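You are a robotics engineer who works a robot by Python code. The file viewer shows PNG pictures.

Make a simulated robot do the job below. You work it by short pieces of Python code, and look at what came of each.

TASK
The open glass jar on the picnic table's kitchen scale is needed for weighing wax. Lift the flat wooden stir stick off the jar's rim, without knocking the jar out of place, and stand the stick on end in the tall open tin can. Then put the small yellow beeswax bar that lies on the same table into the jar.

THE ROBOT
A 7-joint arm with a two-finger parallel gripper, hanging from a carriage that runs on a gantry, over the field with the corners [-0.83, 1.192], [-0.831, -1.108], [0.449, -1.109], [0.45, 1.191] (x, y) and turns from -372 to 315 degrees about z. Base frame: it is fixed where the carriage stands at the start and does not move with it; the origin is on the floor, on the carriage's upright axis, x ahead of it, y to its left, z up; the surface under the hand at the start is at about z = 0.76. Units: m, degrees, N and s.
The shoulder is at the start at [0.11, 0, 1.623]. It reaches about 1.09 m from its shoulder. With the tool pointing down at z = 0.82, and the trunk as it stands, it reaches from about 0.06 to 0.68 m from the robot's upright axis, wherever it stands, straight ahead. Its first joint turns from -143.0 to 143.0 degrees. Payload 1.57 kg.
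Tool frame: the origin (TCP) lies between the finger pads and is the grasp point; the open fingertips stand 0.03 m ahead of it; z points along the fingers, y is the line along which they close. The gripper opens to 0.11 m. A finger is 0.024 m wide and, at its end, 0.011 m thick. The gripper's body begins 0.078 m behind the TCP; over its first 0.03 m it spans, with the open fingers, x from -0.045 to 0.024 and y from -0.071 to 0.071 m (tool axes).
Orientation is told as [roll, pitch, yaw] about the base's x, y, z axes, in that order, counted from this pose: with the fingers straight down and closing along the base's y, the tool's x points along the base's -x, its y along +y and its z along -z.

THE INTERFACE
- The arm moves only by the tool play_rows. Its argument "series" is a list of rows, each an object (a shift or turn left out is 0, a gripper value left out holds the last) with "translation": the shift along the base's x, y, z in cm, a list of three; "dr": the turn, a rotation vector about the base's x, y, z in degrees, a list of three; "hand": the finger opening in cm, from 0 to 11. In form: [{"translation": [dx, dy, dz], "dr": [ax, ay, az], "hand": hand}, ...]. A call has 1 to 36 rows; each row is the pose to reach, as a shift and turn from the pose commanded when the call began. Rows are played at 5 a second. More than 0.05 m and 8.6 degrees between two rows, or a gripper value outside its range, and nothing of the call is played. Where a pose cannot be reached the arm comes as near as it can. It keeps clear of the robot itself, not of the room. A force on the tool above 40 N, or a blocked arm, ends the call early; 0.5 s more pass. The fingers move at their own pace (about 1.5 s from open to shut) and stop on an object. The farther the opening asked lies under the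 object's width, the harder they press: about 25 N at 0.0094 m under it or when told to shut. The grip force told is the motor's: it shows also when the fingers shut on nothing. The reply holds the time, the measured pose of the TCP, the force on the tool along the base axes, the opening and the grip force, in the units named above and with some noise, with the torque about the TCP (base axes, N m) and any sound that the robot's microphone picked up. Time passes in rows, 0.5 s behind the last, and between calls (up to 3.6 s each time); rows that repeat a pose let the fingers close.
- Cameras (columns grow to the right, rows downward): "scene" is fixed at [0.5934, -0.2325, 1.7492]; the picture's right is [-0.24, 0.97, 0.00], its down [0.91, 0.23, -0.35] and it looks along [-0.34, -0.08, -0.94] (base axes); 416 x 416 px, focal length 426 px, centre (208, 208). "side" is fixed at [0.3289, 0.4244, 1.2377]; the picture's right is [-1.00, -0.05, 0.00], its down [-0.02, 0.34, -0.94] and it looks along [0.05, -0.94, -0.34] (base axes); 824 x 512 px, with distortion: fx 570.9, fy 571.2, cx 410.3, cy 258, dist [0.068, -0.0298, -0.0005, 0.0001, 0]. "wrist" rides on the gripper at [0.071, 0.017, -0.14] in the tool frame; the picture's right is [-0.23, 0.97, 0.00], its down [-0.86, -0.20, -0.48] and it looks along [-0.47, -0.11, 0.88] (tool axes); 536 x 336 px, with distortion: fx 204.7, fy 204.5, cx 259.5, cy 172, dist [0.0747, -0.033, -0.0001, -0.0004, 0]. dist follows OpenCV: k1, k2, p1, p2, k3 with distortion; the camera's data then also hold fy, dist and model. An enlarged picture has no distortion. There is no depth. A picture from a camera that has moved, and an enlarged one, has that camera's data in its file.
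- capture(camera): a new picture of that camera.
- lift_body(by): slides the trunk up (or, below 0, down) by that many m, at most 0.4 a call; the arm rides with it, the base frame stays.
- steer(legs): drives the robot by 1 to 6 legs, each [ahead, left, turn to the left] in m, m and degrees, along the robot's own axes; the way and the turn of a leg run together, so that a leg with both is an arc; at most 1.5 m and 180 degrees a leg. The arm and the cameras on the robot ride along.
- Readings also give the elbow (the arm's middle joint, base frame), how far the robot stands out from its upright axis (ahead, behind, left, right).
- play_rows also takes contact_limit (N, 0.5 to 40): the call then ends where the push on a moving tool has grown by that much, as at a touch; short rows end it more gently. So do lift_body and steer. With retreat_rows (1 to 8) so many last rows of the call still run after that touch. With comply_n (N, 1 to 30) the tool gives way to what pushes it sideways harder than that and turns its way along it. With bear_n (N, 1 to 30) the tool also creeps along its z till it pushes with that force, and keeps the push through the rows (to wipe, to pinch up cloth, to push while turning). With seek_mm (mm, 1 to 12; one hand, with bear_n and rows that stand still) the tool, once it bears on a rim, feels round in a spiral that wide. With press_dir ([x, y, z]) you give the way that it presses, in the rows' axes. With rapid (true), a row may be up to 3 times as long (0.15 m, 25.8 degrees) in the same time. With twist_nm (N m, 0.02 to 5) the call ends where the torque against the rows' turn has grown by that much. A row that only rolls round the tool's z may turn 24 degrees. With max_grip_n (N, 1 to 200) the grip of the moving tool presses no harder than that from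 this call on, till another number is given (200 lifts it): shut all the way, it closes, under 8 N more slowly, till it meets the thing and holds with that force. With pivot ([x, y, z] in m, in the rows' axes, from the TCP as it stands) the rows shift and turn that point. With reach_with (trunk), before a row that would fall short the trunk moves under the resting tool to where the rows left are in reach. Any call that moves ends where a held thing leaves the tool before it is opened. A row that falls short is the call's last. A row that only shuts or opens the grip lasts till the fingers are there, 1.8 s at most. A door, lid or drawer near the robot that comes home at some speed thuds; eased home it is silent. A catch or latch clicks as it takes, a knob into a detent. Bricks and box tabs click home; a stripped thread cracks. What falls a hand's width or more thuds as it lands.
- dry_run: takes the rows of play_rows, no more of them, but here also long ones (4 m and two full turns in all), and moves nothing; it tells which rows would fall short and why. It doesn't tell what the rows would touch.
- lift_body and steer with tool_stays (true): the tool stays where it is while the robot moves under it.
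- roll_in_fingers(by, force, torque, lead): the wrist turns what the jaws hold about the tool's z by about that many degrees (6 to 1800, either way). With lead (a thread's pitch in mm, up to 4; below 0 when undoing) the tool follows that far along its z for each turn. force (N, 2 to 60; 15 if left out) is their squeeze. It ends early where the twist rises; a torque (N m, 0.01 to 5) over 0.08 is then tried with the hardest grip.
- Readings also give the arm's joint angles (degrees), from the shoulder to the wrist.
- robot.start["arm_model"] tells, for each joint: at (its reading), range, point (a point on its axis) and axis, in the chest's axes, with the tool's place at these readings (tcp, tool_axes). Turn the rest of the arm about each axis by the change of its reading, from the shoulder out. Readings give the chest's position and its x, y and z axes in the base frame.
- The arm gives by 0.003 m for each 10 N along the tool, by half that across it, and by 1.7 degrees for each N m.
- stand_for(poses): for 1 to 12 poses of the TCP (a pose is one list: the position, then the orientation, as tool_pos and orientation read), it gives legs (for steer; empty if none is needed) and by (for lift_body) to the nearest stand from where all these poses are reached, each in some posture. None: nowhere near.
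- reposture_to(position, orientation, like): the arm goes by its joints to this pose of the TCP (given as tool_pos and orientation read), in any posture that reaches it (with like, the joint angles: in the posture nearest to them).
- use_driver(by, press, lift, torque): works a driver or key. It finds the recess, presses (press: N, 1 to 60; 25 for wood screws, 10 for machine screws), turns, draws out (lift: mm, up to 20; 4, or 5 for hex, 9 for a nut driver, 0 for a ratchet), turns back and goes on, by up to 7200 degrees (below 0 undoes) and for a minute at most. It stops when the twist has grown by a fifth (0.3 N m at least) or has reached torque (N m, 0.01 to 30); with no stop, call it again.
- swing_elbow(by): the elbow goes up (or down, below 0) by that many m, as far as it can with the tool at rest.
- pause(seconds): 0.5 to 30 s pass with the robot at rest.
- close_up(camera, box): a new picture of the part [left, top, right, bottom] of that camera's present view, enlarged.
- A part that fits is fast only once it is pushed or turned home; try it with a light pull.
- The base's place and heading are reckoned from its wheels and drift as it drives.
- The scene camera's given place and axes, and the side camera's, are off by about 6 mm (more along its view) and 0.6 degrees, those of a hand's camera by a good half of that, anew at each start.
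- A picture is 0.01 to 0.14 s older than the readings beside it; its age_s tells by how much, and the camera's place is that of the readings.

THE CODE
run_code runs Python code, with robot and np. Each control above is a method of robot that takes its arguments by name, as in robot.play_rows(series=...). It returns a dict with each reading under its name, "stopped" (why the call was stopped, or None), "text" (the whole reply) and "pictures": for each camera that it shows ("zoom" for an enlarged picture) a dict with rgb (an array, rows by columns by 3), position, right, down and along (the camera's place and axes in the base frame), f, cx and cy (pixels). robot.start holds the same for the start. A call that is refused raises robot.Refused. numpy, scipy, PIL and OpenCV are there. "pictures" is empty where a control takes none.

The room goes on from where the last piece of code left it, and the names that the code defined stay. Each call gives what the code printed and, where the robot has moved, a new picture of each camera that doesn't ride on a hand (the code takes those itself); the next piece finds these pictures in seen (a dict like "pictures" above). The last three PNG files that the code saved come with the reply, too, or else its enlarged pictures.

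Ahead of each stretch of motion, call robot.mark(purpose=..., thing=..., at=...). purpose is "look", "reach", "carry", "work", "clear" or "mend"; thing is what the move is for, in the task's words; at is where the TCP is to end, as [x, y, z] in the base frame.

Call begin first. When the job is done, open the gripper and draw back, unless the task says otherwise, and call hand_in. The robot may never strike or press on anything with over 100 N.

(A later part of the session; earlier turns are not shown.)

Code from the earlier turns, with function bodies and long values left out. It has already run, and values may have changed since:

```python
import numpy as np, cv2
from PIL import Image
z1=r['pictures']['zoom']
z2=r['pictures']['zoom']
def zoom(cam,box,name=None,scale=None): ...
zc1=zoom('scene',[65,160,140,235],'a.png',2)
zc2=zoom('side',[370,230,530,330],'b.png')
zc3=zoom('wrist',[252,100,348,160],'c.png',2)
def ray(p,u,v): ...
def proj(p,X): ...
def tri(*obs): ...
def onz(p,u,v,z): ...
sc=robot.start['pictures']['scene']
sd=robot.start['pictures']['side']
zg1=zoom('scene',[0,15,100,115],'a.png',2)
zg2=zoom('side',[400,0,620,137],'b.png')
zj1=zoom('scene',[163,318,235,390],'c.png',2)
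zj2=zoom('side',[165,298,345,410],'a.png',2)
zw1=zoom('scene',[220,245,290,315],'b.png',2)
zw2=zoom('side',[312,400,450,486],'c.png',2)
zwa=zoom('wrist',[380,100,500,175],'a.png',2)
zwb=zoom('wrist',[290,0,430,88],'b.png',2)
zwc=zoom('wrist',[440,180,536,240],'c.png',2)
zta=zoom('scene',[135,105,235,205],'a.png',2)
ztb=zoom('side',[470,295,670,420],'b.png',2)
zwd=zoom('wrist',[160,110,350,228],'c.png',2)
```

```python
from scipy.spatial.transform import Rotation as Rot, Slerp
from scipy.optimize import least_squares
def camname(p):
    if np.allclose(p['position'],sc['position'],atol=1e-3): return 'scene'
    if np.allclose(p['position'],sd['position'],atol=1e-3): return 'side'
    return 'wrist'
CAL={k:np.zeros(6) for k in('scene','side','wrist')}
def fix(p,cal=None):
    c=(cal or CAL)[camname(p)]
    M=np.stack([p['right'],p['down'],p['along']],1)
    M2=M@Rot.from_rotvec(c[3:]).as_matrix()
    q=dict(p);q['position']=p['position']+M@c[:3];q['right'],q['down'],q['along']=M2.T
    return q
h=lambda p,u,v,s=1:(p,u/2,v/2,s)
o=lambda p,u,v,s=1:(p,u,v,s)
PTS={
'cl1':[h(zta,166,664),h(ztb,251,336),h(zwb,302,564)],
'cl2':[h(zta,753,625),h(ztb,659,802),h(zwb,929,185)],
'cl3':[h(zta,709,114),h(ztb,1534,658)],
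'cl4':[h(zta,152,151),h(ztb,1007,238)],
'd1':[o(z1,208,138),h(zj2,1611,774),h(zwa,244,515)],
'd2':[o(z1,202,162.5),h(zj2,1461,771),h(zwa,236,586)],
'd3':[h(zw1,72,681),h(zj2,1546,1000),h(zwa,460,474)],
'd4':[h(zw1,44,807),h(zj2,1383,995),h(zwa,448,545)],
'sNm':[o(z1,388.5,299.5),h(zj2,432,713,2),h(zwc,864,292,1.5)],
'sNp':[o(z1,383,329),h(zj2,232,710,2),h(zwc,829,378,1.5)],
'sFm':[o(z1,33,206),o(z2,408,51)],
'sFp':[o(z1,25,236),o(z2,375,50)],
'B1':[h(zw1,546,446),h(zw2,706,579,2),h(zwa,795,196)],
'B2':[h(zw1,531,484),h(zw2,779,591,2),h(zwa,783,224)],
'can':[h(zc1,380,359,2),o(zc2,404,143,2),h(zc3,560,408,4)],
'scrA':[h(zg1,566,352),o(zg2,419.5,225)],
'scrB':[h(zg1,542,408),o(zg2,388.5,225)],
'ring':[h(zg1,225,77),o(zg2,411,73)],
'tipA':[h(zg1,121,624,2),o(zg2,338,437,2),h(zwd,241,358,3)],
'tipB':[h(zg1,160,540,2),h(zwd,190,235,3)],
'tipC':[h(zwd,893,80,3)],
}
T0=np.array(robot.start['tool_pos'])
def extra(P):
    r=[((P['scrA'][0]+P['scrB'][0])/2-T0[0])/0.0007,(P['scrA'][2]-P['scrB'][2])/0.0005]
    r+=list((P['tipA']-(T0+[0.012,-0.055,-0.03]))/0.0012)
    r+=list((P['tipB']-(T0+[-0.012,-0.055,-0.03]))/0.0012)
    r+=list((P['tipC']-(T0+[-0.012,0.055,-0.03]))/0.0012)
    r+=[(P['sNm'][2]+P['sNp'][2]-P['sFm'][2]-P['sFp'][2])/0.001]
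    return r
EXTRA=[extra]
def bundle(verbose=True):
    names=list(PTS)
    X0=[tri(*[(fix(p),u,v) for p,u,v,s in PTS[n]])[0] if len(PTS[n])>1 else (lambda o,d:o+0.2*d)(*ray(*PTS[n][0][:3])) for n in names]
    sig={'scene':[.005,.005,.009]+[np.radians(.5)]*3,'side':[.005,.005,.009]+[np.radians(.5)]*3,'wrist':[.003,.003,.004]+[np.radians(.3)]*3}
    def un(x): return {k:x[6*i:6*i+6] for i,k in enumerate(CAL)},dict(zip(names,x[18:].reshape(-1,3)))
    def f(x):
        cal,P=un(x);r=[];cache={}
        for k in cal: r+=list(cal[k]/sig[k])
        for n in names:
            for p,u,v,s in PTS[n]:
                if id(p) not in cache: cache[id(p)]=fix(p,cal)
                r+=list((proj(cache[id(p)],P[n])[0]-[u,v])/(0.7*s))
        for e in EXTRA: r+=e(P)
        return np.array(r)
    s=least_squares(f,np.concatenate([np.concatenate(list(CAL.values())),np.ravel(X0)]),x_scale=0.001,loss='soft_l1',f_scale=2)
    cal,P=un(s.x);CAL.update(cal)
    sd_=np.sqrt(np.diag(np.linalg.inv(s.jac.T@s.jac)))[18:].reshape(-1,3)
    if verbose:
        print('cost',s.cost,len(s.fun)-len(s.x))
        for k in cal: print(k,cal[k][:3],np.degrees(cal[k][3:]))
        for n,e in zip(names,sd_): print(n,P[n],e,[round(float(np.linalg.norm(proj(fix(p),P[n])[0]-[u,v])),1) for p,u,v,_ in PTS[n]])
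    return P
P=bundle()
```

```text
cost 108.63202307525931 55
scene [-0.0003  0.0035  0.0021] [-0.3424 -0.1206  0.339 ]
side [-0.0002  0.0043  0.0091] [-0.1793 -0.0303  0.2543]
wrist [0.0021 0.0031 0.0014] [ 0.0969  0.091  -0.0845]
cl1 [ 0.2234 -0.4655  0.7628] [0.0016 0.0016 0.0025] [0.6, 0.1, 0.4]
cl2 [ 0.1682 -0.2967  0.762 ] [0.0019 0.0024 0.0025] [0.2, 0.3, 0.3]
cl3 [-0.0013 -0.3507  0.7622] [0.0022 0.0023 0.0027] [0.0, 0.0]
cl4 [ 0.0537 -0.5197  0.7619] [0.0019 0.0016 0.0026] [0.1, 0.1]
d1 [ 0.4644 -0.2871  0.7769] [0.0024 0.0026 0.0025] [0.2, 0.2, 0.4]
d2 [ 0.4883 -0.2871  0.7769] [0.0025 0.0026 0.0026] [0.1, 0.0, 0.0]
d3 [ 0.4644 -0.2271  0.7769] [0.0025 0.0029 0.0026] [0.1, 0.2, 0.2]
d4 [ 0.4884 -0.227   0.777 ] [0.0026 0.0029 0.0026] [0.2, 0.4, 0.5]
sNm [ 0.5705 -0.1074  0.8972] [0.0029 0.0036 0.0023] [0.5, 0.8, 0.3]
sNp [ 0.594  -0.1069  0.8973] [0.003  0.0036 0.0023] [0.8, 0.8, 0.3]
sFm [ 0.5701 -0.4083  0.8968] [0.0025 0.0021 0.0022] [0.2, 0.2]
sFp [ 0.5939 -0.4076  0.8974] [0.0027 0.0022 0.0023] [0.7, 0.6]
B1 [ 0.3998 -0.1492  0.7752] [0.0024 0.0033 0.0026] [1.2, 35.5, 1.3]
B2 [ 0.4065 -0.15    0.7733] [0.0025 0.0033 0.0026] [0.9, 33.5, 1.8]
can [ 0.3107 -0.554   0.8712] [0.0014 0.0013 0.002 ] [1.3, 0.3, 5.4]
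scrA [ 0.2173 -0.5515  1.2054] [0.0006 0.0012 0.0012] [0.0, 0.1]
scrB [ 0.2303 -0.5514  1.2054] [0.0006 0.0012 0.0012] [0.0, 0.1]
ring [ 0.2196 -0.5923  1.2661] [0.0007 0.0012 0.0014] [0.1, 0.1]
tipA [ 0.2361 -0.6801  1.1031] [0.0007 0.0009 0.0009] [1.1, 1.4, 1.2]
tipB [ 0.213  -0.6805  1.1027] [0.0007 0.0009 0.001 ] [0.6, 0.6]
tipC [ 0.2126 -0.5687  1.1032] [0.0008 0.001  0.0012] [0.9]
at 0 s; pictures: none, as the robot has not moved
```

```python
PTS['B1'][1],PTS['B2'][1]=PTS['B2'][1],PTS['B1'][1]
del PTS['can']
P=bundle()
def fitcircle(obs,c0,r0):
    def f(x):
        r=[]
        t=np.linspace(0,2*np.pi,3000);C=np.c_[x[0]+x[3]*np.cos(t),x[1]+x[3]*np.sin(t),np.full_like(t,x[2])]
        for p,pts in obs:
            uv=proj(fix(p),C)
            for q in pts:
                i=np.argmin(((uv[:-1]-q)**2).sum(1));d=uv[i+1]-uv[i];d/=np.linalg.norm(d);e=q-uv[i]
                r.append(d[0]*e[1]-d[1]*e[0])
        return r
    s=least_squares(f,[*c0,r0],x_scale=.001,diff_step=1e-5);return s.x,np.abs(s.fun).max()
A=lambda l,k=1:np.array(l,float)/k
print('can',fitcircle([(zc1,A([(170,370),(395,167),(590,350),(360,552),(222,500),(530,484),(225,243),(540,222)],2)),(zc2,A([(286,142),(522,147),(402,103),(404,184.5)])),(zc3,A([(327,430),(565,193),(540,626),(745,271),(758,488),(380,562),(420,250)],2))],[.31,-.554,.87],.042))
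print('jar outer',fitcircle([(zj1,A([(416,186),(412,597),(606,350),(221,420),(261,266),(573,511)],2)),(zj2,A([(505,208),(963,163),(570,266),(860,248),(875,92),(695,91)],2))],[.582,-.258,.893],.032))
print('jar inner',fitcircle([(zj1,A([(416,203),(412,581),(590,352),(236,422),(277,270),(555,507)],2)),(zj2,A([(524,205),(945,165),(574,255),(853,240),(872,101),(690,100)],2))],[.582,-.258,.893],.029))
T=lambda *ob:tri(*[(fix(p),u,v) for p,u,v,s in ob])
W={}
W['tFm']=T(h(zw1,250,279),h(zw2,1003,228),h(zwa,562,181))
W['tFp']=T(h(zw1,207,370),h(zw2,818,203),h(zwa,535,257))
W['tNm']=T(h(zw1,607,437),h(zw2,818,658),h(zwa,838,168))
W['tNp']=T(h(zw1,566,531),h(zw2,616,630),h(zwa,803,246))
W['bFp']=T(h(zw1,189,397),h(zwa,481,248))
W['bFm']=T(h(zw2,1031,345),h(zwa,515,157))
W['bNp']=T(h(zw1,559,564),h(zw2,594,772))
W['bNm']=T(h(zw2,838,812),h(zwa,803,147))
for k,v in W.items(): print(k,v)
for u,v in [(760,1003),(1062,830),(563,910)]: print(onz(fix(zj2),u/2,v/2,0.777))
# finger outline on the plane x=+0.012
def onplane(p,u,v,n,d0):
    o,d=ray(p,u,v);n=np.array(n,float);return o+d*(d0-o@n)/(d@n)
for u,v in [(612,730),(655,737),(625,640),(595,643),(580,590),(520,455),(462,432),(560,530)]:
    print((u,v),onplane(fix(zg1),u/2,v/2,[1,0,0],T0[0]+0.012)-T0)
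for u,v in [(693,655),(678,615),(659,578),(666,545),(645,505),(625,455),(585,350)]:
    print('b',(u,v),onplane(fix(zg1),u/2,v/2,[1,0,0],T0[0]-0.012)-T0)
for u,v in [(360,467),(417,468),(367,383),(423,384),(370,240),(431,240),(370,211),(437,211),(288,195),(458,208),(620,12),(590,64)]:
    print('s',(u,v),onplane(fix(zg2),u,v,[0,1,0],T0[1]+0.068)-T0)
```

```text
cost 9.10187599576878 52
scene [-0.0004  0.0035  0.0021] [-0.3406 -0.1235  0.3387]
side [0.     0.0041 0.0092] [-0.1838 -0.0469  0.2506]
wrist [0.0022 0.0029 0.0014] [ 0.089   0.0861 -0.073 ]
cl1 [ 0.2235 -0.4655  0.763 ] [0.0016 0.0016 0.0025] [0.5, 0.2, 0.2]
cl2 [ 0.1682 -0.2967  0.7622] [0.0019 0.0024 0.0025] [0.3, 0.3, 0.3]
cl3 [-0.0013 -0.3507  0.7624] [0.0022 0.0023 0.0027] [0.1, 0.0]
cl4 [ 0.0538 -0.5197  0.762 ] [0.0019 0.0016 0.0026] [0.1, 0.1]
d1 [ 0.4644 -0.2872  0.7771] [0.0024 0.0026 0.0025] [0.2, 0.2, 0.4]
d2 [ 0.4883 -0.2872  0.777 ] [0.0025 0.0026 0.0026] [0.1, 0.0, 0.1]
d3 [ 0.4644 -0.2272  0.777 ] [0.0025 0.0029 0.0026] [0.3, 0.3, 0.2]
d4 [ 0.4884 -0.2271  0.7771] [0.0026 0.0029 0.0026] [0.1, 0.3, 0.6]
sNm [ 0.5704 -0.1075  0.8973] [0.0029 0.0036 0.0023] [0.6, 0.9, 0.3]
sNp [ 0.594  -0.107   0.8974] [0.003  0.0036 0.0023] [0.7, 0.7, 0.3]
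sFm [ 0.5701 -0.4084  0.8969] [0.0025 0.0021 0.0022] [0.2, 0.2]
sFp [ 0.5939 -0.4076  0.8975] [0.0027 0.0022 0.0023] [0.7, 0.6]
B1 [ 0.3994 -0.149   0.7744] [0.0024 0.0033 0.0025] [0.4, 0.6, 0.2]
B2 [ 0.407  -0.1504  0.7744] [0.0024 0.0033 0.0026] [0.1, 0.0, 0.1]
scrA [ 0.2174 -0.5515  1.2055] [0.0006 0.0012 0.0012] [0.0, 0.1]
scrB [ 0.2303 -0.5514  1.2055] [0.0006 0.0012 0.0012] [0.0, 0.1]
ring [ 0.2197 -0.5923  1.2662] [0.0007 0.0012 0.0014] [0.1, 0.1]
tipA [ 0.2361 -0.6801  1.1031] [0.0007 0.0009 0.001 ] [1.0, 1.6, 1.2]
tipB [ 0.2129 -0.6805  1.1026] [0.0007 0.0009 0.001 ] [0.7, 0.5]
tipC [ 0.2125 -0.5686  1.1032] [0.0008 0.001  0.0012] [0.9]
can (array([ 0.3108, -0.5542,  0.8717,  0.0417]), np.float64(0.8422657777886309))
jar outer (array([ 0.5823, -0.257 ,  0.8937,  0.0321]), np.float64(1.087893793929382))
jar inner (array([ 0.5824, -0.2571,  0.8936,  0.0295]), np.float64(0.9695014024785004))
tFm (array([ 0.3812, -0.211 ,  0.7737]), [0.0002, 0.0002, 0.0])
tFp (array([ 0.4014, -0.2149,  0.774 ]), [0.0011, 0.0008, 0.0004])
tNm (array([ 0.3945, -0.1386,  0.7741]), [0.0007, 0.0005, 0.0006])
tNp (array([ 0.4149, -0.1426,  0.7741]), [0.0009, 0.0003, 0.0007])
bFp (array([ 0.4034, -0.2174,  0.758 ]), [0.0003, 0.0003])
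bFm (array([ 0.3785, -0.2121,  0.7575]), [0.0, 0.0])
bNp (array([ 0.4177, -0.1407,  0.7582]), [0.0, 0.0])
bNm (array([ 0.3928, -0.1357,  0.7585]), [0.0002, 0.0002])
[ 0.5796 -0.2214  0.777 ]
[ 0.547  -0.2681  0.777 ]
[ 0.6169 -0.2435  0.777 ]
(612, 730) [ 0.012   0.057  -0.0286]
(655, 737) [ 0.012   0.0669 -0.0276]
(625, 640) [0.012  0.0715 0.0083]
(595, 643) [0.012  0.0639 0.0047]
(580, 590) [0.012  0.0668 0.0232]
(520, 455) [0.012  0.0686 0.0651]
(462, 432) [0.012  0.0584 0.0686]
(560, 530) [0.012  0.0692 0.0429]
b (693, 655) [-0.012   0.0655 -0.0323]
b (678, 615) [-0.012   0.0664 -0.0178]
b (659, 578) [-0.012   0.066  -0.0052]
b (666, 545) [-0.012   0.0714  0.0076]
b (645, 505) [-0.012   0.0708  0.0203]
b (625, 455) [-0.012   0.0715  0.036 ]
b (585, 350) [-0.012   0.0733  0.0672]
s (360, 467) [ 0.0127  0.068  -0.0283]
s (417, 468) [-0.0122  0.068  -0.0287]
s (367, 383) [0.0114 0.068  0.0075]
s (423, 384) [-0.0128  0.068   0.0071]
s (370, 240) [0.013  0.068  0.0665]
s (431, 240) [-0.0128  0.068   0.0664]
s (370, 211) [0.0135 0.068  0.0781]
s (437, 211) [-0.0146  0.068   0.078 ]
s (288, 195) [0.0483 0.068  0.0846]
s (458, 208) [-0.0233  0.068   0.0792]
s (620, 12) [-0.0843  0.068   0.1546]
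s (590, 64) [-0.0738  0.068   0.135 ]
at 0 s; pictures: none, as the robot has not moved
```

```python
R0=np.diag([-1.,1,-1])
def ori2R(o): return Rot.from_euler('xyz',o,degrees=True).as_matrix()@R0
def R2ori(R): return Rot.from_matrix(R@R0.T).as_euler('xyz',degrees=True)
Rx=lambda a:Rot.from_euler('x',a,degrees=True).as_matrix()
Rz=lambda a:Rot.from_euler('z',a,degrees=True).as_matrix()
def RR(b,yaw=0): return Rz(yaw)@Rx(b)@Rz(90)@R0   # b>0: fingers point toward +y
am=robot.start['arm_model'];chest=np.array(robot.start['chest position'])
def fk(q,allp=False):
    R=np.eye(3);t=np.zeros(3);pts=[]
    for i in range(7):
        p=np.array(am['point'][i]);pts.append(R@p+t+chest)
        Ri=Rot.from_rotvec(np.array(am['axis'][i])*np.radians(q[i]-am['at'][i])).as_matrix()
        t=t+R@(p-Ri@p);R=R@Ri
    out=(R@am['tcp']+t+chest,R@np.array(am['tool_axes']).T)
    return out+(np.array(pts),) if allp else out
sca=np.linalg.norm(am['axis'],axis=1);lo,hi=np.array(am['range']).T
def ik(p,R,q0):
    def f(q):
        a,B=fk(q);return np.r_[(a-p)*1000,Rot.from_matrix(B@R.T).as_rotvec()*300,(q-q0)*sca*0.02]
    s=least_squares(f,np.clip(q0,lo+1e-3,hi-1e-3),bounds=(lo,hi));return s.x,np.linalg.norm(s.fun[:6])
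keys=[(T0,ori2R([0,0,0])),(np.array([.582,-.16,.897]),RR(-45)),(np.array([.311,-.554,1.15]),RR(45)),(np.array([.311,-.554,1.0]),RR(45)),(np.array([.39,-.222,.788]),RR(57,-10.5)),(np.array([.582,-.25,.905]),RR(-30))]
q=np.array(am['at'])
for (p0,Ra),(p1,Rb) in zip(keys,keys[1:]):
    sl=Slerp([0,1],Rot.from_matrix([Ra,Rb]))
    for i,s in enumerate(np.linspace(0,1,13)[1:]):
        q,e=ik(p0+(p1-p0)*s,sl(s).as_matrix(),q)
        if i%4==3: print(np.round(q*sca),round(e,1),fk(q,True)[2][[3,5]].round(2).tolist())
    print()
print(robot.stand_for(poses=[[*map(float,p),*map(float,R2ori(R))] for p,R in keys[1:]])['text'])
def row(p,R,pc,Rc,hand=None):
    d={'translation':[float(x) for x in (p-pc)*100],'dr':[float(x) for x in np.degrees(Rot.from_matrix(R@Rc.T).as_rotvec())]}
    if hand is not None:d['hand']=float(hand)
    return d
print(robot.dry_run(series=[row(p,R,*keys[0]) for p,R in keys[1:]]))
```

```text
[  5.  95.  72. -40. -24. -42. -89.] 0.0 [[0.37, -0.3, 1.48], [0.38, -0.41, 1.28]]
[-30.  67.  64. -44. -22. -29. -70.] 0.0 [[0.51, -0.08, 1.37], [0.5, -0.2, 1.17]]
[-44.  50.  36. -18. -27. -52. -58.] 0.0 [[0.49, 0.11, 1.24], [0.58, 0.0, 1.06]]

[ -3.  84.  40. -64. -33. -15. -94.] 0.0 [[0.53, -0.18, 1.42], [0.49, -0.23, 1.21]]
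[  43.   96.   23.  -46.    4.  -63. -158.] 0.0 [[0.35, -0.4, 1.5], [0.4, -0.48, 1.29]]
[  68.   89.    8.   -6.   13. -117. -163.] 70.1 [[0.22, -0.46, 1.45], [0.29, -0.64, 1.34]]

[  68.   82.    8.    1.   13. -117. -163.] 71.4 [[0.22, -0.46, 1.41], [0.29, -0.64, 1.29]]
[  67.   76.    9.    8.   14. -117. -163.] 76.8 [[0.22, -0.45, 1.37], [0.29, -0.64, 1.25]]
[  66.   69.   10.   15.   15. -117. -163.] 86.5 [[0.22, -0.44, 1.32], [0.28, -0.63, 1.21]]

[  63.   57.   11.   20.   24. -117. -157.] 51.3 [[0.23, -0.4, 1.25], [0.31, -0.57, 1.12]]
[  58.   45.   11.   22.   32. -111. -152.] 36.3 [[0.23, -0.35, 1.19], [0.33, -0.49, 1.03]]
[  52.   34.   11.   20.   41.  -99. -150.] 42.3 [[0.24, -0.29, 1.14], [0.34, -0.39, 0.96]]

[  35.   23.   17.   68.   40. -106. -121.] 0.0 [[0.25, -0.23, 1.11], [0.43, -0.34, 1.03]]
[  15.   19.   22.   93.   22. -110. -101.] 0.0 [[0.29, -0.18, 1.11], [0.51, -0.24, 1.1]]
[  -9.   20.   28.   87.   -4. -109.  -92.] 0.0 [[0.36, -0.12, 1.12], [0.58, -0.13, 1.11]]

legs: [[0.15, -0.15, 0.0]]
by: 0.0
{'stopped': None, 'text': 'would fall short: row 2, 3, 4, 5 (row 2: joint 3, 6 at its end (1 is at the shoulder); short by 0.211 m and 38.0 degrees; another posture of the arm reaches the last pose; with reach_with the robot looks for a place from which the rows are in reach)', 'would fall short': 'row 2, 3, 4, 5 (row 2: joint 3, 6 at its end (1 is at the shoulder); short by 0.211 m and 38.0 degrees; another posture of the arm reaches the last pose; with reach_with the robot looks for a place from which the rows are in reach)', 'pictures': {}}
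at 0 s; pictures: scene, side
```

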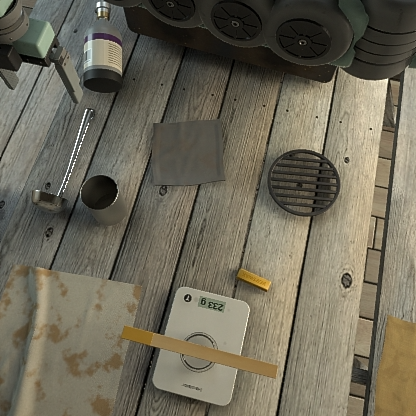

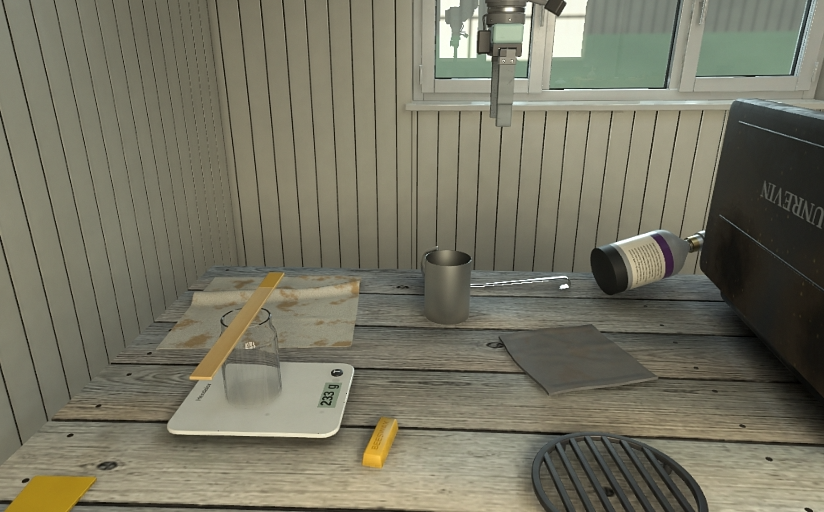

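```python
PC=np.array([0.2245,-0.6248,1.1335]);RC=ori2R([0,0,0])
def interp(keys,ns):
    out=[]
    for (p0,Ra),(p1,Rb),n in zip(keys,keys[1:],ns):
        sl=Slerp([0,1],Rot.from_matrix([Ra,Rb]))
        out+=[(p0+(p1-p0)*s,sl(s).as_matrix()) for s in np.linspace(0,1,n+1)[1:]]
    return out
V=lambda *a:np.array(a,float)
for b1,yc,yj in [(-45,-90,-90),(-45,-70,-60),(-55,-60,-45),(-45,-50,-30)]:
    keys=[(PC,RC),(V(.582,-.14,.97),RR(b1)),(V(.582,-.165,.896),RR(b1)),(V(.582,-.165,.95),RR(b1)),(V(.311,-.554,1.15),RR(b1+90,yc)),(V(.311,-.554,1.0),RR(b1+90,yc)),(V(.25,-.554,1.07),RR(b1+90,yc)),(V(.408,-.12,.85),RR(-58,-10.5)),(V(.405,-.135,.787),RR(-58,-10.5)),(V(.405,-.135,.9),RR(-58,-10.5)),(V(.57,-.257,.99),RR(30,yj)),(V(.57,-.257,.90),RR(30,yj))]
    ns=[5,1,1,7,2,1,7,1,1,6,1]
    ps=interp(keys,ns)
    print(b1,yc,yj,np.cumsum(ns),robot.dry_run(series=[row(p,R,PC,RC) for p,R in ps])['text'])
    q=np.array(am['at'])
    for i,(p,R) in enumerate(ps):
        q,e=ik(p,R,q)
        if i+1 in np.cumsum(ns) and yc in(-90,-70): print('  ',i+1,np.round(q*sca),round(e,1))
```

```text
-45 -90 -90 [ 5  6  7 14 16 17 24 25 26 32 33] would fall short: row 3, 4, 5, 27, 28 (row 3: joint 3, 6 at its end (1 is at the shoulder); short by 0.115 m and 18.0 degrees; another posture of the arm reaches the last pose; with reach_with the robot looks for a place from which the rows are in reach)
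   5 [-46.  65.  41. -40. -42. -46. -49.] 0.0
   6 [-36.  54.  28. -25. -38. -50. -49.] 0.0
   7 [-43.  61.  38. -36. -41. -45. -50.] 0.0
   14 [  56.   99.   55.  -48.   37.  -70. -130.] 0.0
   16 [  60.   72.   43.  -33.   61.  -72. -138.] 0.0
   17 [  63.   84.   50.  -41.   47.  -75. -139.] 0.0
   24 [-40.  43.  10. -36. -39. -59. -13.] 0.0
   25 [-32.  31.   4.  -7. -40. -73. -21.] 0.0
   26 [-50.  47.  23. -49. -38. -48. -14.] 0.0
   32 [-12.  74.  50. -66. -66.  31.  36.] 0.0
   33 [ -7.  59.  34. -51. -58.  32.  42.] 0.0
-45 -70 -60 [ 5  6  7 14 16 17 24 25 26 32 33] would fall short: row 3, 4, 5, 27, 28, 29 (row 3: joint 3, 6 at its end (1 is at the shoulder); short by 0.115 m and 18.0 degrees; another posture of the arm reaches the last pose; with reach_with the robot looks for a place from which the rows are in reach)
   5 [-46.  65.  41. -40. -42. -46. -49.] 0.0
   6 [-36.  54.  28. -25. -38. -50. -49.] 0.0
   7 [-43.  61.  38. -36. -41. -45. -50.] 0.0
   14 [  58.   92.   45.  -27.   35.  -92. -130.] 0.0
   16 [  69.   66.   27.   -2.   50.  -92. -126.] 0.0
   17 [  66.   79.   40.  -18.   42.  -95. -136.] 0.0
   24 [-41.  43.  11. -35. -38. -59. -14.] 0.0
   25 [-33.  31.   5.  -6. -39. -73. -22.] 0.0
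   26 [-51.  47.  24. -49. -37. -48. -15.] 0.0
   32 [ 72.  78. -38. -42.  40. -31. -99.] 0.0
   33 [  64.   64.  -25.  -29.   35.  -33. -102.] 0.0
-55 -60 -45 [ 5  6  7 14 16 17 24 25 26 32 33] would fall short: row 2, 3, 4, 5, 14, 27, 28, 29 (row 2: joint 3, 6 at its end (1 is at the shoulder); short by 0.042 m and 7.0 degrees; another posture of the arm reaches the last pose; with reach_with the robot looks for a place from which the rows are in reach)
-45 -50 -30 [ 5  6  7 14 16 17 24 25 26 32 33] would fall short: row 3, 4, 5, 13, 14, 15, 16, 17, 19, 20, 21, 22, 23, 24, 25, 26, 27, 28, 29, 30, 31, 32 (row 3: joint 3, 6 at its end (1 is at the shoulder); short by 0.115 m and 18.0 degrees; another posture of the arm reaches the last pose; with reach_with the robot looks for a place from which the rows are in reach)
at 0 s; pictures: scene, side
```

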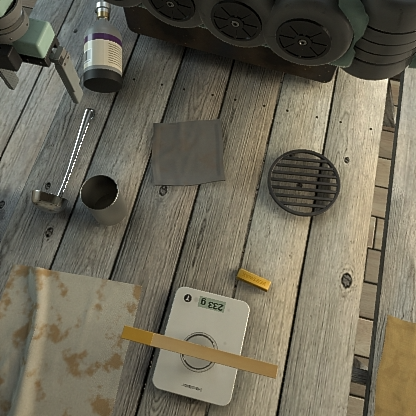

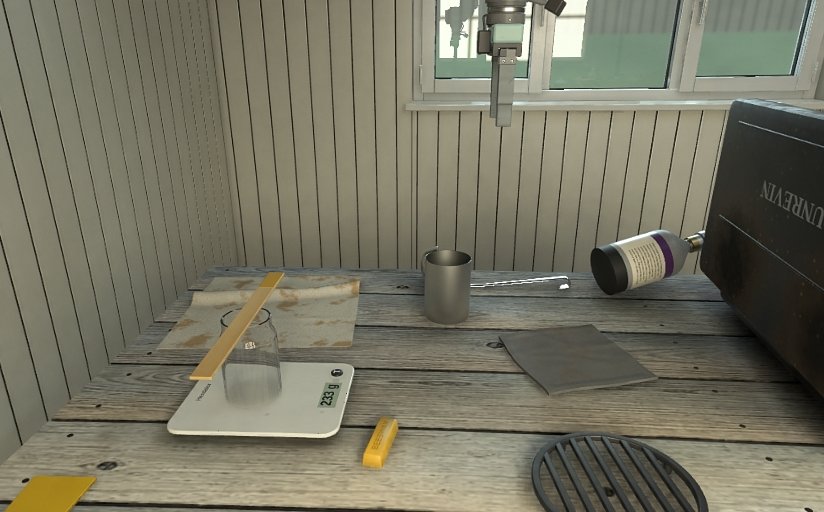

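```python
from scipy.special import comb
def bez(C,s):
    C=np.array(C,float);n=len(C)-1
    return sum(comb(n,i)*s**i*(1-s)**(n-i)*C[i] for i in range(n+1))
def timed(fun,vmax=0.04,wmax=7.0,n=None,ramp=3):
    ss=np.linspace(0,1,301);ps=[fun(s) for s in ss]
    c=[0]+[max(np.linalg.norm(b[0]-a[0])/vmax,np.degrees(Rot.from_matrix(b[1]@a[1].T).magnitude())/wmax)+1e-9 for a,b in zip(ps,ps[1:])]
    c=np.cumsum(c)
    n=n or int(np.ceil(c[-1]+ramp))
    w=np.array([min(1,(i+1)/(ramp+1),(n-i)/(ramp+1)) for i in range(n)]);u=np.cumsum(w)/w.sum()
    return [fun(s) for s in np.interp(u*c[-1],c,ss)]
def pathB(C):  # control rows: x,y,z,b,yaw
    def fun(s):
        v=bez(C,s);return v[:3],RR(v[3],v[4])
    return fun
def dry(ps): return robot.dry_run(series=[row(p,R,PC,RC) for p,R in ps])['text']
def sim(ps,q,every=2):
    q=np.array(q,float)
    for i,(p,R) in enumerate(ps):
        q,e=ik(p,R,q);w=p-0.233*R[:,2]
        if i%every==every-1 or i==len(ps)-1: print('  ',i+1,p.round(3),np.round(q*sca),round(e,1),'d',round(np.hypot(np.hypot(w[0]-.11,w[1])-.085,1.445-w[2]),3))
    return q
G=V(.582,-.165,.896)
for b1 in(-45,-40):
    pre=G-0.075*RR(b1)[:,2]+V(0,-.02,.01)
    C1=[[*PC,0,-90],[.42,-.57,1.09,0,-65],[.582,-.36,1.0,-12,-15],[*pre,b1,0]]
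    ps=timed(pathB(C1));print(len(ps),pre,dry(ps+[(G,RR(b1)),(G+V(0,0,.04),RR(b1))]))
    sim(ps,am['at'])
```

```text
20 [ 0.582 -0.132  0.959] every row is in reach
   2 [ 0.252 -0.616  1.127] [ 33.  85.  59.   8.   5. -95. -95.] 0.0 d 0.554
   4 [ 0.313 -0.588  1.11 ] [ 25.  83.  61.   5.   5. -92. -99.] 0.0 d 0.547
   6 [ 0.377 -0.546  1.089] [  15.   81.   64.    1.    5.  -87. -104.] 0.0 d 0.538
   8 [ 0.433 -0.495  1.066] [   4.   79.   67.   -3.    5.  -81. -108.] 0.0 d 0.526
   10 [ 0.481 -0.437  1.043] [  -8.   75.   69.   -7.    4.  -74. -111.] 0.0 d 0.513
   12 [ 0.521 -0.372  1.02 ] [ -21.   71.   71.  -13.    3.  -65. -111.] 0.0 d 0.5
   14 [ 0.552 -0.302  0.999] [ -34.   65.   71.  -17.    1.  -57. -107.] 0.0 d 0.49
   16 [ 0.572 -0.228  0.979] [-48.  58.  68. -20.  -2. -53. -96.] 0.0 d 0.488
   18 [ 0.581 -0.161  0.965] [-60.  50.  63. -19.  -7. -54. -81.] 0.0 d 0.496
   20 [ 0.582 -0.132  0.959] [-65.  46.  60. -17.  -9. -57. -74.] 0.0 d 0.504
20 [ 0.582  -0.1368  0.9635] every row is in reach
   2 [ 0.252 -0.616  1.127] [ 33.  85.  59.   8.   5. -95. -95.] 0.0 d 0.554
   4 [ 0.313 -0.589  1.11 ] [ 25.  83.  61.   5.   5. -92. -99.] 0.0 d 0.547
   6 [ 0.376 -0.547  1.089] [  15.   81.   64.    2.    5.  -87. -104.] 0.0 d 0.538
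   8 [ 0.432 -0.497  1.067] [   4.   79.   67.   -3.    5.  -81. -109.] 0.0 d 0.526
   10 [ 0.48  -0.439  1.044] [  -7.   76.   69.   -7.    4.  -74. -112.] 0.0 d 0.513
   12 [ 0.52  -0.375  1.022] [ -20.   72.   71.  -12.    3.  -66. -113.] 0.0 d 0.5
   14 [ 0.551 -0.306  1.001] [ -32.   67.   72.  -17.    2.  -58. -109.] 0.0 d 0.489
   16 [ 0.572 -0.233  0.982] [ -46.   60.   70.  -21.   -1.  -52. -101.] 0.0 d 0.484
   18 [ 0.581 -0.166  0.969] [-58.  53.  66. -21.  -4. -52. -88.] 0.0 d 0.487
   20 [ 0.582 -0.137  0.963] [-63.  50.  64. -20.  -6. -53. -82.] 0.0 d 0.492
at 0 s; pictures: scene, side
```

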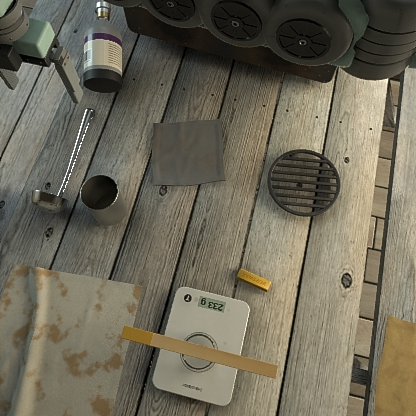

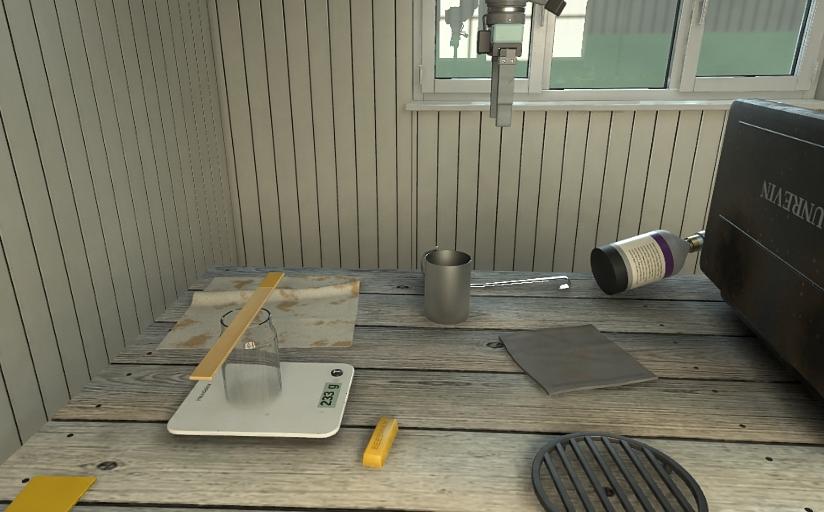

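```python
b1=-45;pre=V(.582,-.132,.955)
C1=[[*PC,0,-90],[.43,-.58,1.085,0,-65],[.60,-.36,0.99,-14,-15],[*pre,b1,0]]
ps1=timed(pathB(C1))
tipT=RR(b1).T@(V(.582,-.408,.8955)-G)
CAN=V(.3108,-.5542,.8717);JAR=V(.5823,-.257,.8937)
def pathTip(C,t):
    def fun(s):
        v=bez(C,s);R=RR(v[3],v[4]);return v[:3]-R@t,R
    return fun
for yc in(-90,-80):
    C2=[[.582,-.408,.8955,-45,0],[.582,-.408,.95,-45,0],[.582,-.43,1.0,-45,0],[.52,-.56,.95,0,-30],[.33,-.554,.95,36,yc+5],[.311,-.554,.90,38,yc]]
    ps2=timed(pathTip(C2,tipT))
    last=(ps2[-1][0]-V(0.017,0,.14),ps2[-1][1])
    print(len(ps2),dry(ps1[2::3]+[(G,RR(b1))]+ps2+[last]))
    sim(ps2+[last],V(-55,45,45,-10,-20,-57,-70)/sca)
print([ (p+0.03*R[:,2]).round(3).tolist() for p,R in ps1[8:]])
```

```text
22 every row is in reach
   2 [ 0.583 -0.168  0.925] [-53.  47.  50. -16. -15. -53. -70.] 0.0 d 0.525
   4 [ 0.592 -0.197  0.987] [-49.  61.  61. -21. -16. -53. -83.] 0.0 d 0.497
   6 [ 0.603 -0.241  1.038] [-39.  76.  66. -19. -16. -61. -94.] 0.0 d 0.496
   8 [ 0.606 -0.292  1.077] [-26.  86.  64. -14. -14. -70. -99.] 0.0 d 0.508
   10 [ 0.597 -0.347  1.109] [ -13.   92.   61.  -11.   -9.  -78. -102.] 0.0 d 0.524
   12 [ 0.575 -0.403  1.134] [  -1.   95.   59.   -8.   -2.  -85. -103.] 0.0 d 0.536
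   14 [ 0.537 -0.456  1.151] [   9.   96.   59.   -7.    6.  -88. -104.] 0.0 d 0.54
   16 [ 0.486 -0.501  1.162] [  17.   97.   62.   -9.   14.  -89. -105.] 0.0 d 0.534
   18 [ 0.425 -0.534  1.164] [  23.   97.   69.  -12.   21.  -89. -108.] 0.0 d 0.519
   20 [ 0.365 -0.551  1.156] [  32.   99.   72.  -24.   26.  -81. -114.] 0.0 d 0.498
   22 [ 0.34  -0.554  1.141] [  36.   97.   72.  -30.   30.  -77. -118.] 0.0 d 0.491
   23 [ 0.323 -0.554  1.001] [  46.   70.   55.  -27.   57.  -74. -129.] 0.0 d 0.54
21 every row is in reach
   2 [ 0.583 -0.168  0.925] [-53.  47.  50. -16. -15. -53. -70.] 0.0 d 0.525
   4 [ 0.591 -0.197  0.987] [-50.  61.  61. -22. -16. -53. -83.] 0.0 d 0.495
   6 [ 0.6   -0.242  1.04 ] [-39.  77.  67. -20. -16. -60. -95.] 0.0 d 0.491
   8 [ 0.6   -0.293  1.08 ] [ -27.   87.   67.  -16.  -14.  -69. -102.] 0.0 d 0.501
   10 [ 0.587 -0.349  1.113] [ -14.   94.   64.  -13.   -9.  -77. -106.] 0.0 d 0.515
   12 [ 0.56  -0.406  1.138] [  -1.   97.   61.  -11.   -2.  -84. -108.] 0.0 d 0.527
   14 [ 0.518 -0.46   1.155] [  10.   98.   61.  -10.    6.  -89. -110.] 0.0 d 0.533
   16 [ 0.461 -0.505  1.164] [  20.   97.   63.  -11.   15.  -91. -112.] 0.0 d 0.53
   18 [ 0.392 -0.537  1.161] [  29.   95.   68.  -14.   24.  -92. -116.] 0.0 d 0.52
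   20 [ 0.347 -0.548  1.148] [  33.   92.   72.  -18.   31.  -91. -120.] 0.0 d 0.511
   22 [ 0.323 -0.549  1.001] [  46.   67.   53.  -15.   54.  -83. -128.] 0.0 d 0.558
[[0.452, -0.488, 1.025], [0.475, -0.462, 1.014], [0.496, -0.434, 1.003], [0.515, -0.404, 0.992], [0.532, -0.374, 0.982], [0.547, -0.342, 0.972], [0.56, -0.309, 0.963], [0.57, -0.276, 0.955], [0.577, -0.241, 0.947], [0.581, -0.206, 0.941], [0.583, -0.18, 0.937], [0.582, -0.162, 0.935], [0.582, -0.153, 0.934]]
at 0 s; pictures: scene, side
```

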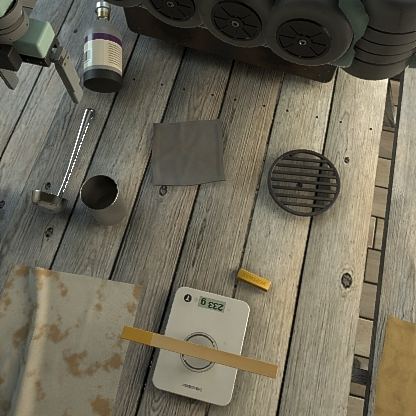

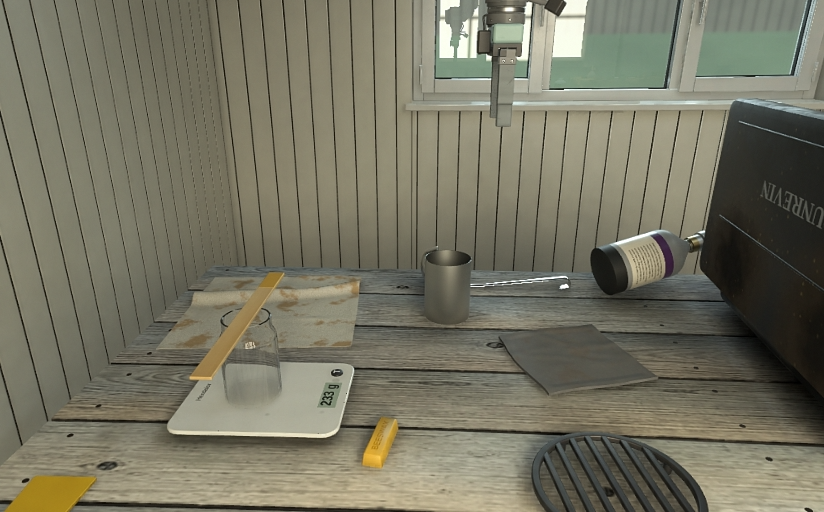

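```python
def play(ps,hands=None,**kw):
    global PC,RC,last
    if hands is None or np.isscalar(hands): hands=[hands]*len(ps)
    r=robot.play_rows(series=[row(p,R,PC,RC,hd) for (p,R),hd in zip(ps,hands)],**kw)
    print(r['text']);last=r
    if r['stopped'] is None: PC,RC=ps[-1][0].copy(),ps[-1][1].copy()
    else: PC,RC=np.array(r['tool_pos']),ori2R(r['orientation'])
    print('err',np.array(r['tool_pos'])-ps[-1][0],np.degrees(Rot.from_matrix(ori2R(r['orientation'])@ps[-1][1].T).as_rotvec()))
    return r
print(dry(ps1))
robot.mark(purpose='reach',thing='flat wooden stir stick',at=G.tolist())
r1=play(ps1,np.interp(np.arange(len(ps1)),[4,16],[11,5.5]))
w1=robot.capture(camera='wrist')['pictures']['wrist']
Image.fromarray(w1['rgb']).resize((1072,672),Image.LANCZOS).save('a.png')
zs1=zoom('wrist',[170,80,370,205],'b.png',2)
zs2=zoom('side',[110,250,330,387],'c.png',2)
```

```text
every row is in reach
clock: 5.0
tool_pos: [0.5818, -0.1307, 0.956]
orientation: [0.3, 45.0, 90.3]
contact_force: [-0.6, -0.4, 0.3]
ft_torque: [0.01, -0.03, 0.01]
opening: 0.0552
grip_force: 0.1
joint angles: [-53.2, 28.7, 30.8, -14.5, -66.3, -15.3, -43.3]
elbow: [0.4843, 0.1069, 1.3364]
joints allow a turn about the tool's z of: [240.0, -140.0]
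trunk travel left (down, up): [-0.476, 0.119]
robot x, y, heading: [-0.002, -0.0011, -0.2]
stands out: [0.646, 0.14, 0.216, 0.161]
chest position: [0.0011, -0.0008, 1.5384]
chest axes: [[1.0, 0.0, -0.0001], [0.0, 1.0, 0.0], [0.0001, 0.0, 1.0]]
err [-0.0002  0.0013  0.001 ] [-0.0006  0.2121  0.0879]
at 5 s; pictures: scene, side, a.png, b.png, c.png
```

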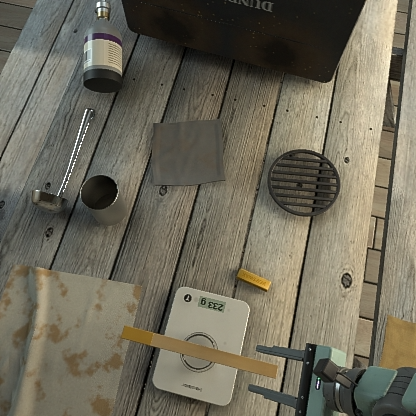

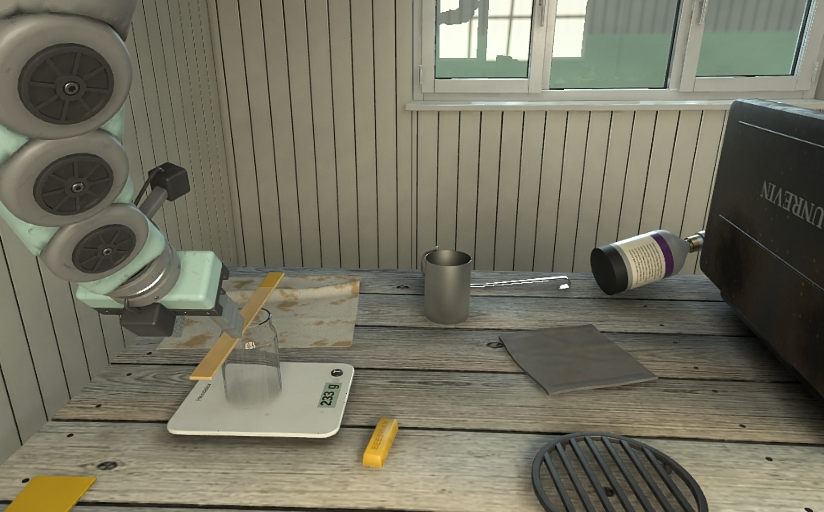

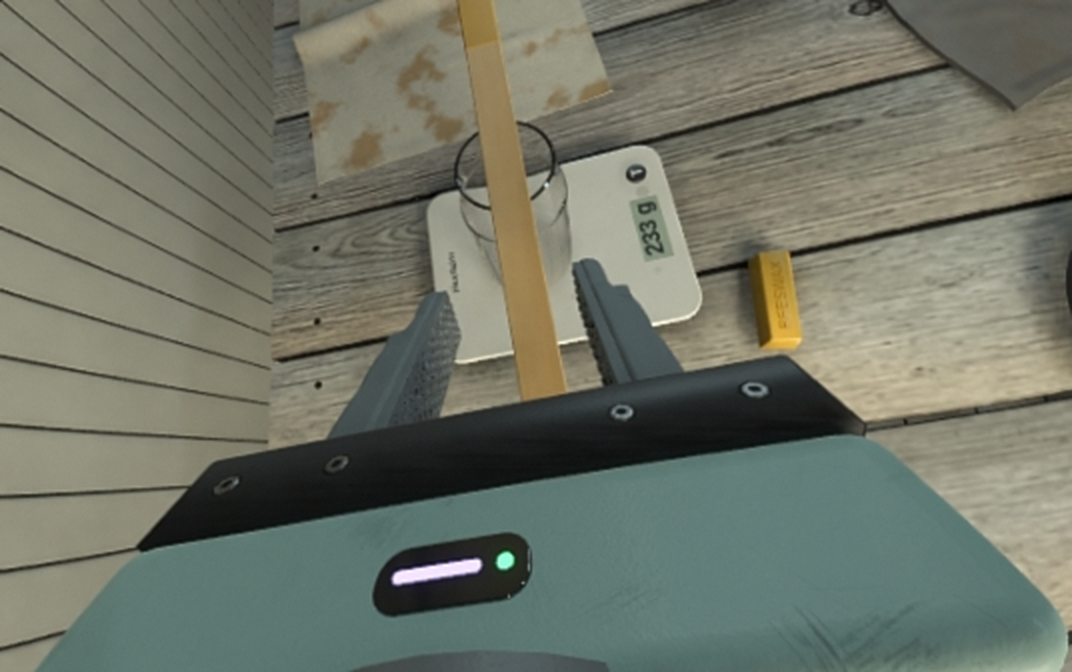

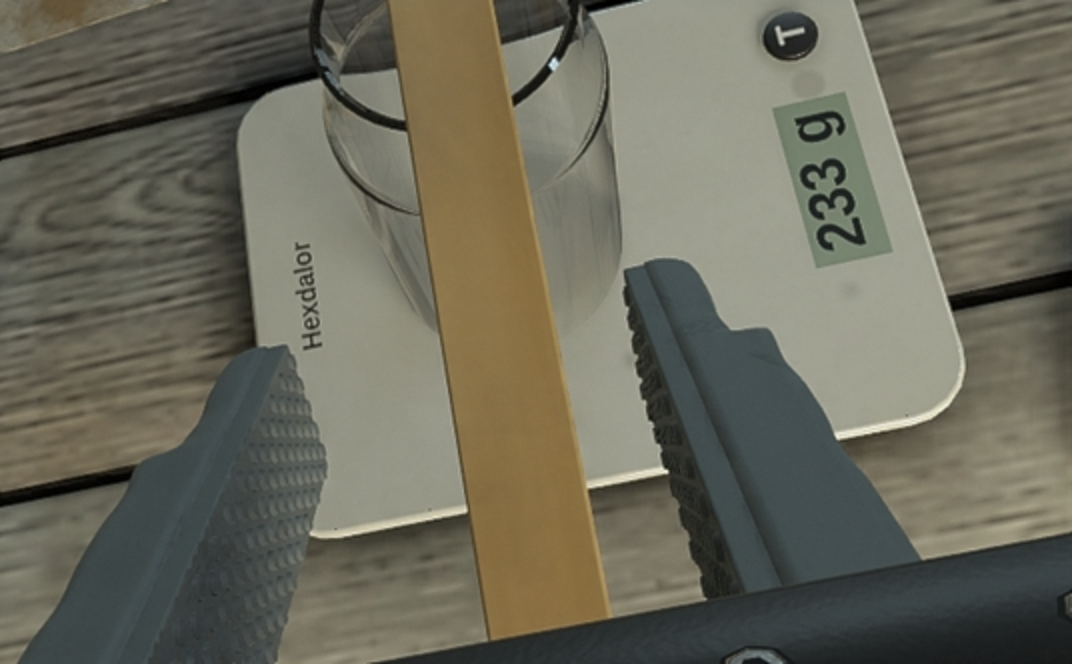

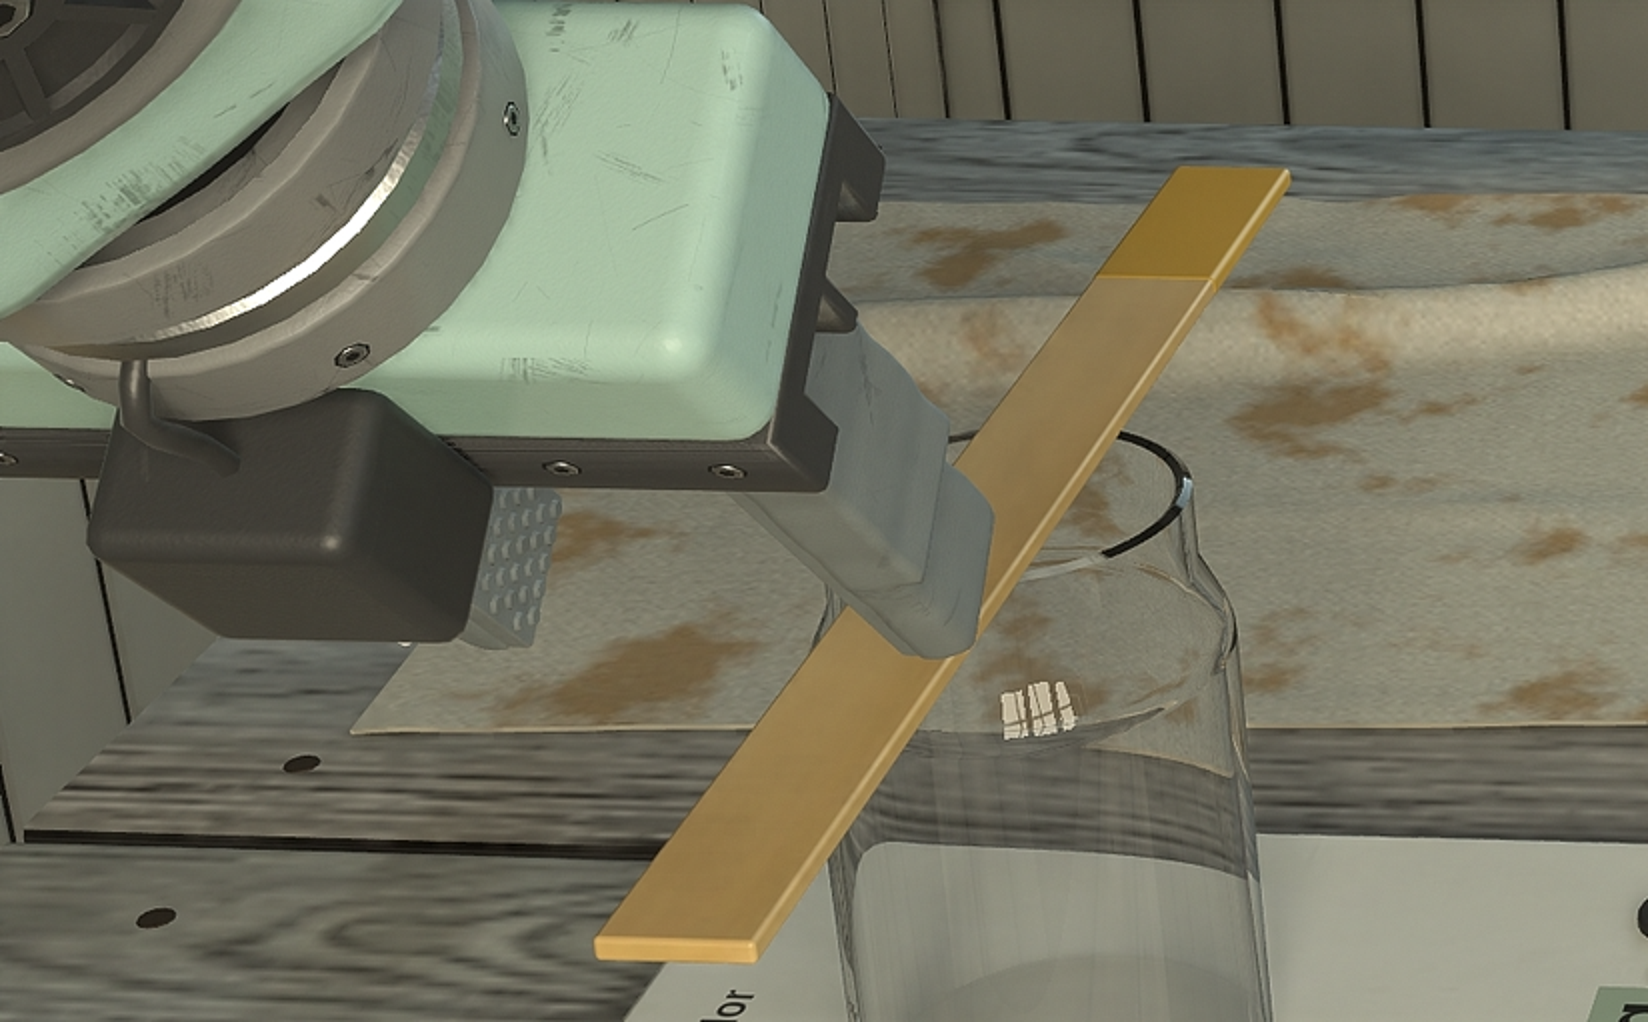

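```python
zs3=zoom('wrist',[305,90,445,178],'a.png',2)
zs4=zoom('wrist',[208,54,298,110],'b.png',2)
zs5=zoom('scene',[240,330,326,416],'c.png',2)
print({a:b for a,b in zs3.items() if a!='rgb'});print({a:b for a,b in zs1.items() if a!='rgb'})
```

```text
{'position': array([ 0.565 , -0.0825,  1.1044]), 'right': array([-0.9747,  0.1575, -0.1583]), 'down': array([ 0.1956,  0.9438, -0.2663]), 'along': array([ 0.1075, -0.2906, -0.9508]), 'f': 781.8, 'cx': -159.5, 'cy': 308.9, 'age_s': 0.097}
{'position': array([ 0.565 , -0.0825,  1.1044]), 'right': array([-0.9747,  0.1575, -0.1583]), 'down': array([ 0.1956,  0.9438, -0.2663]), 'along': array([ 0.1075, -0.2906, -0.9508]), 'f': 548.8, 'cx': 240.8, 'cy': 243.3, 'age_s': 0.097}
at 5 s; pictures: a.png, b.png, c.png
```

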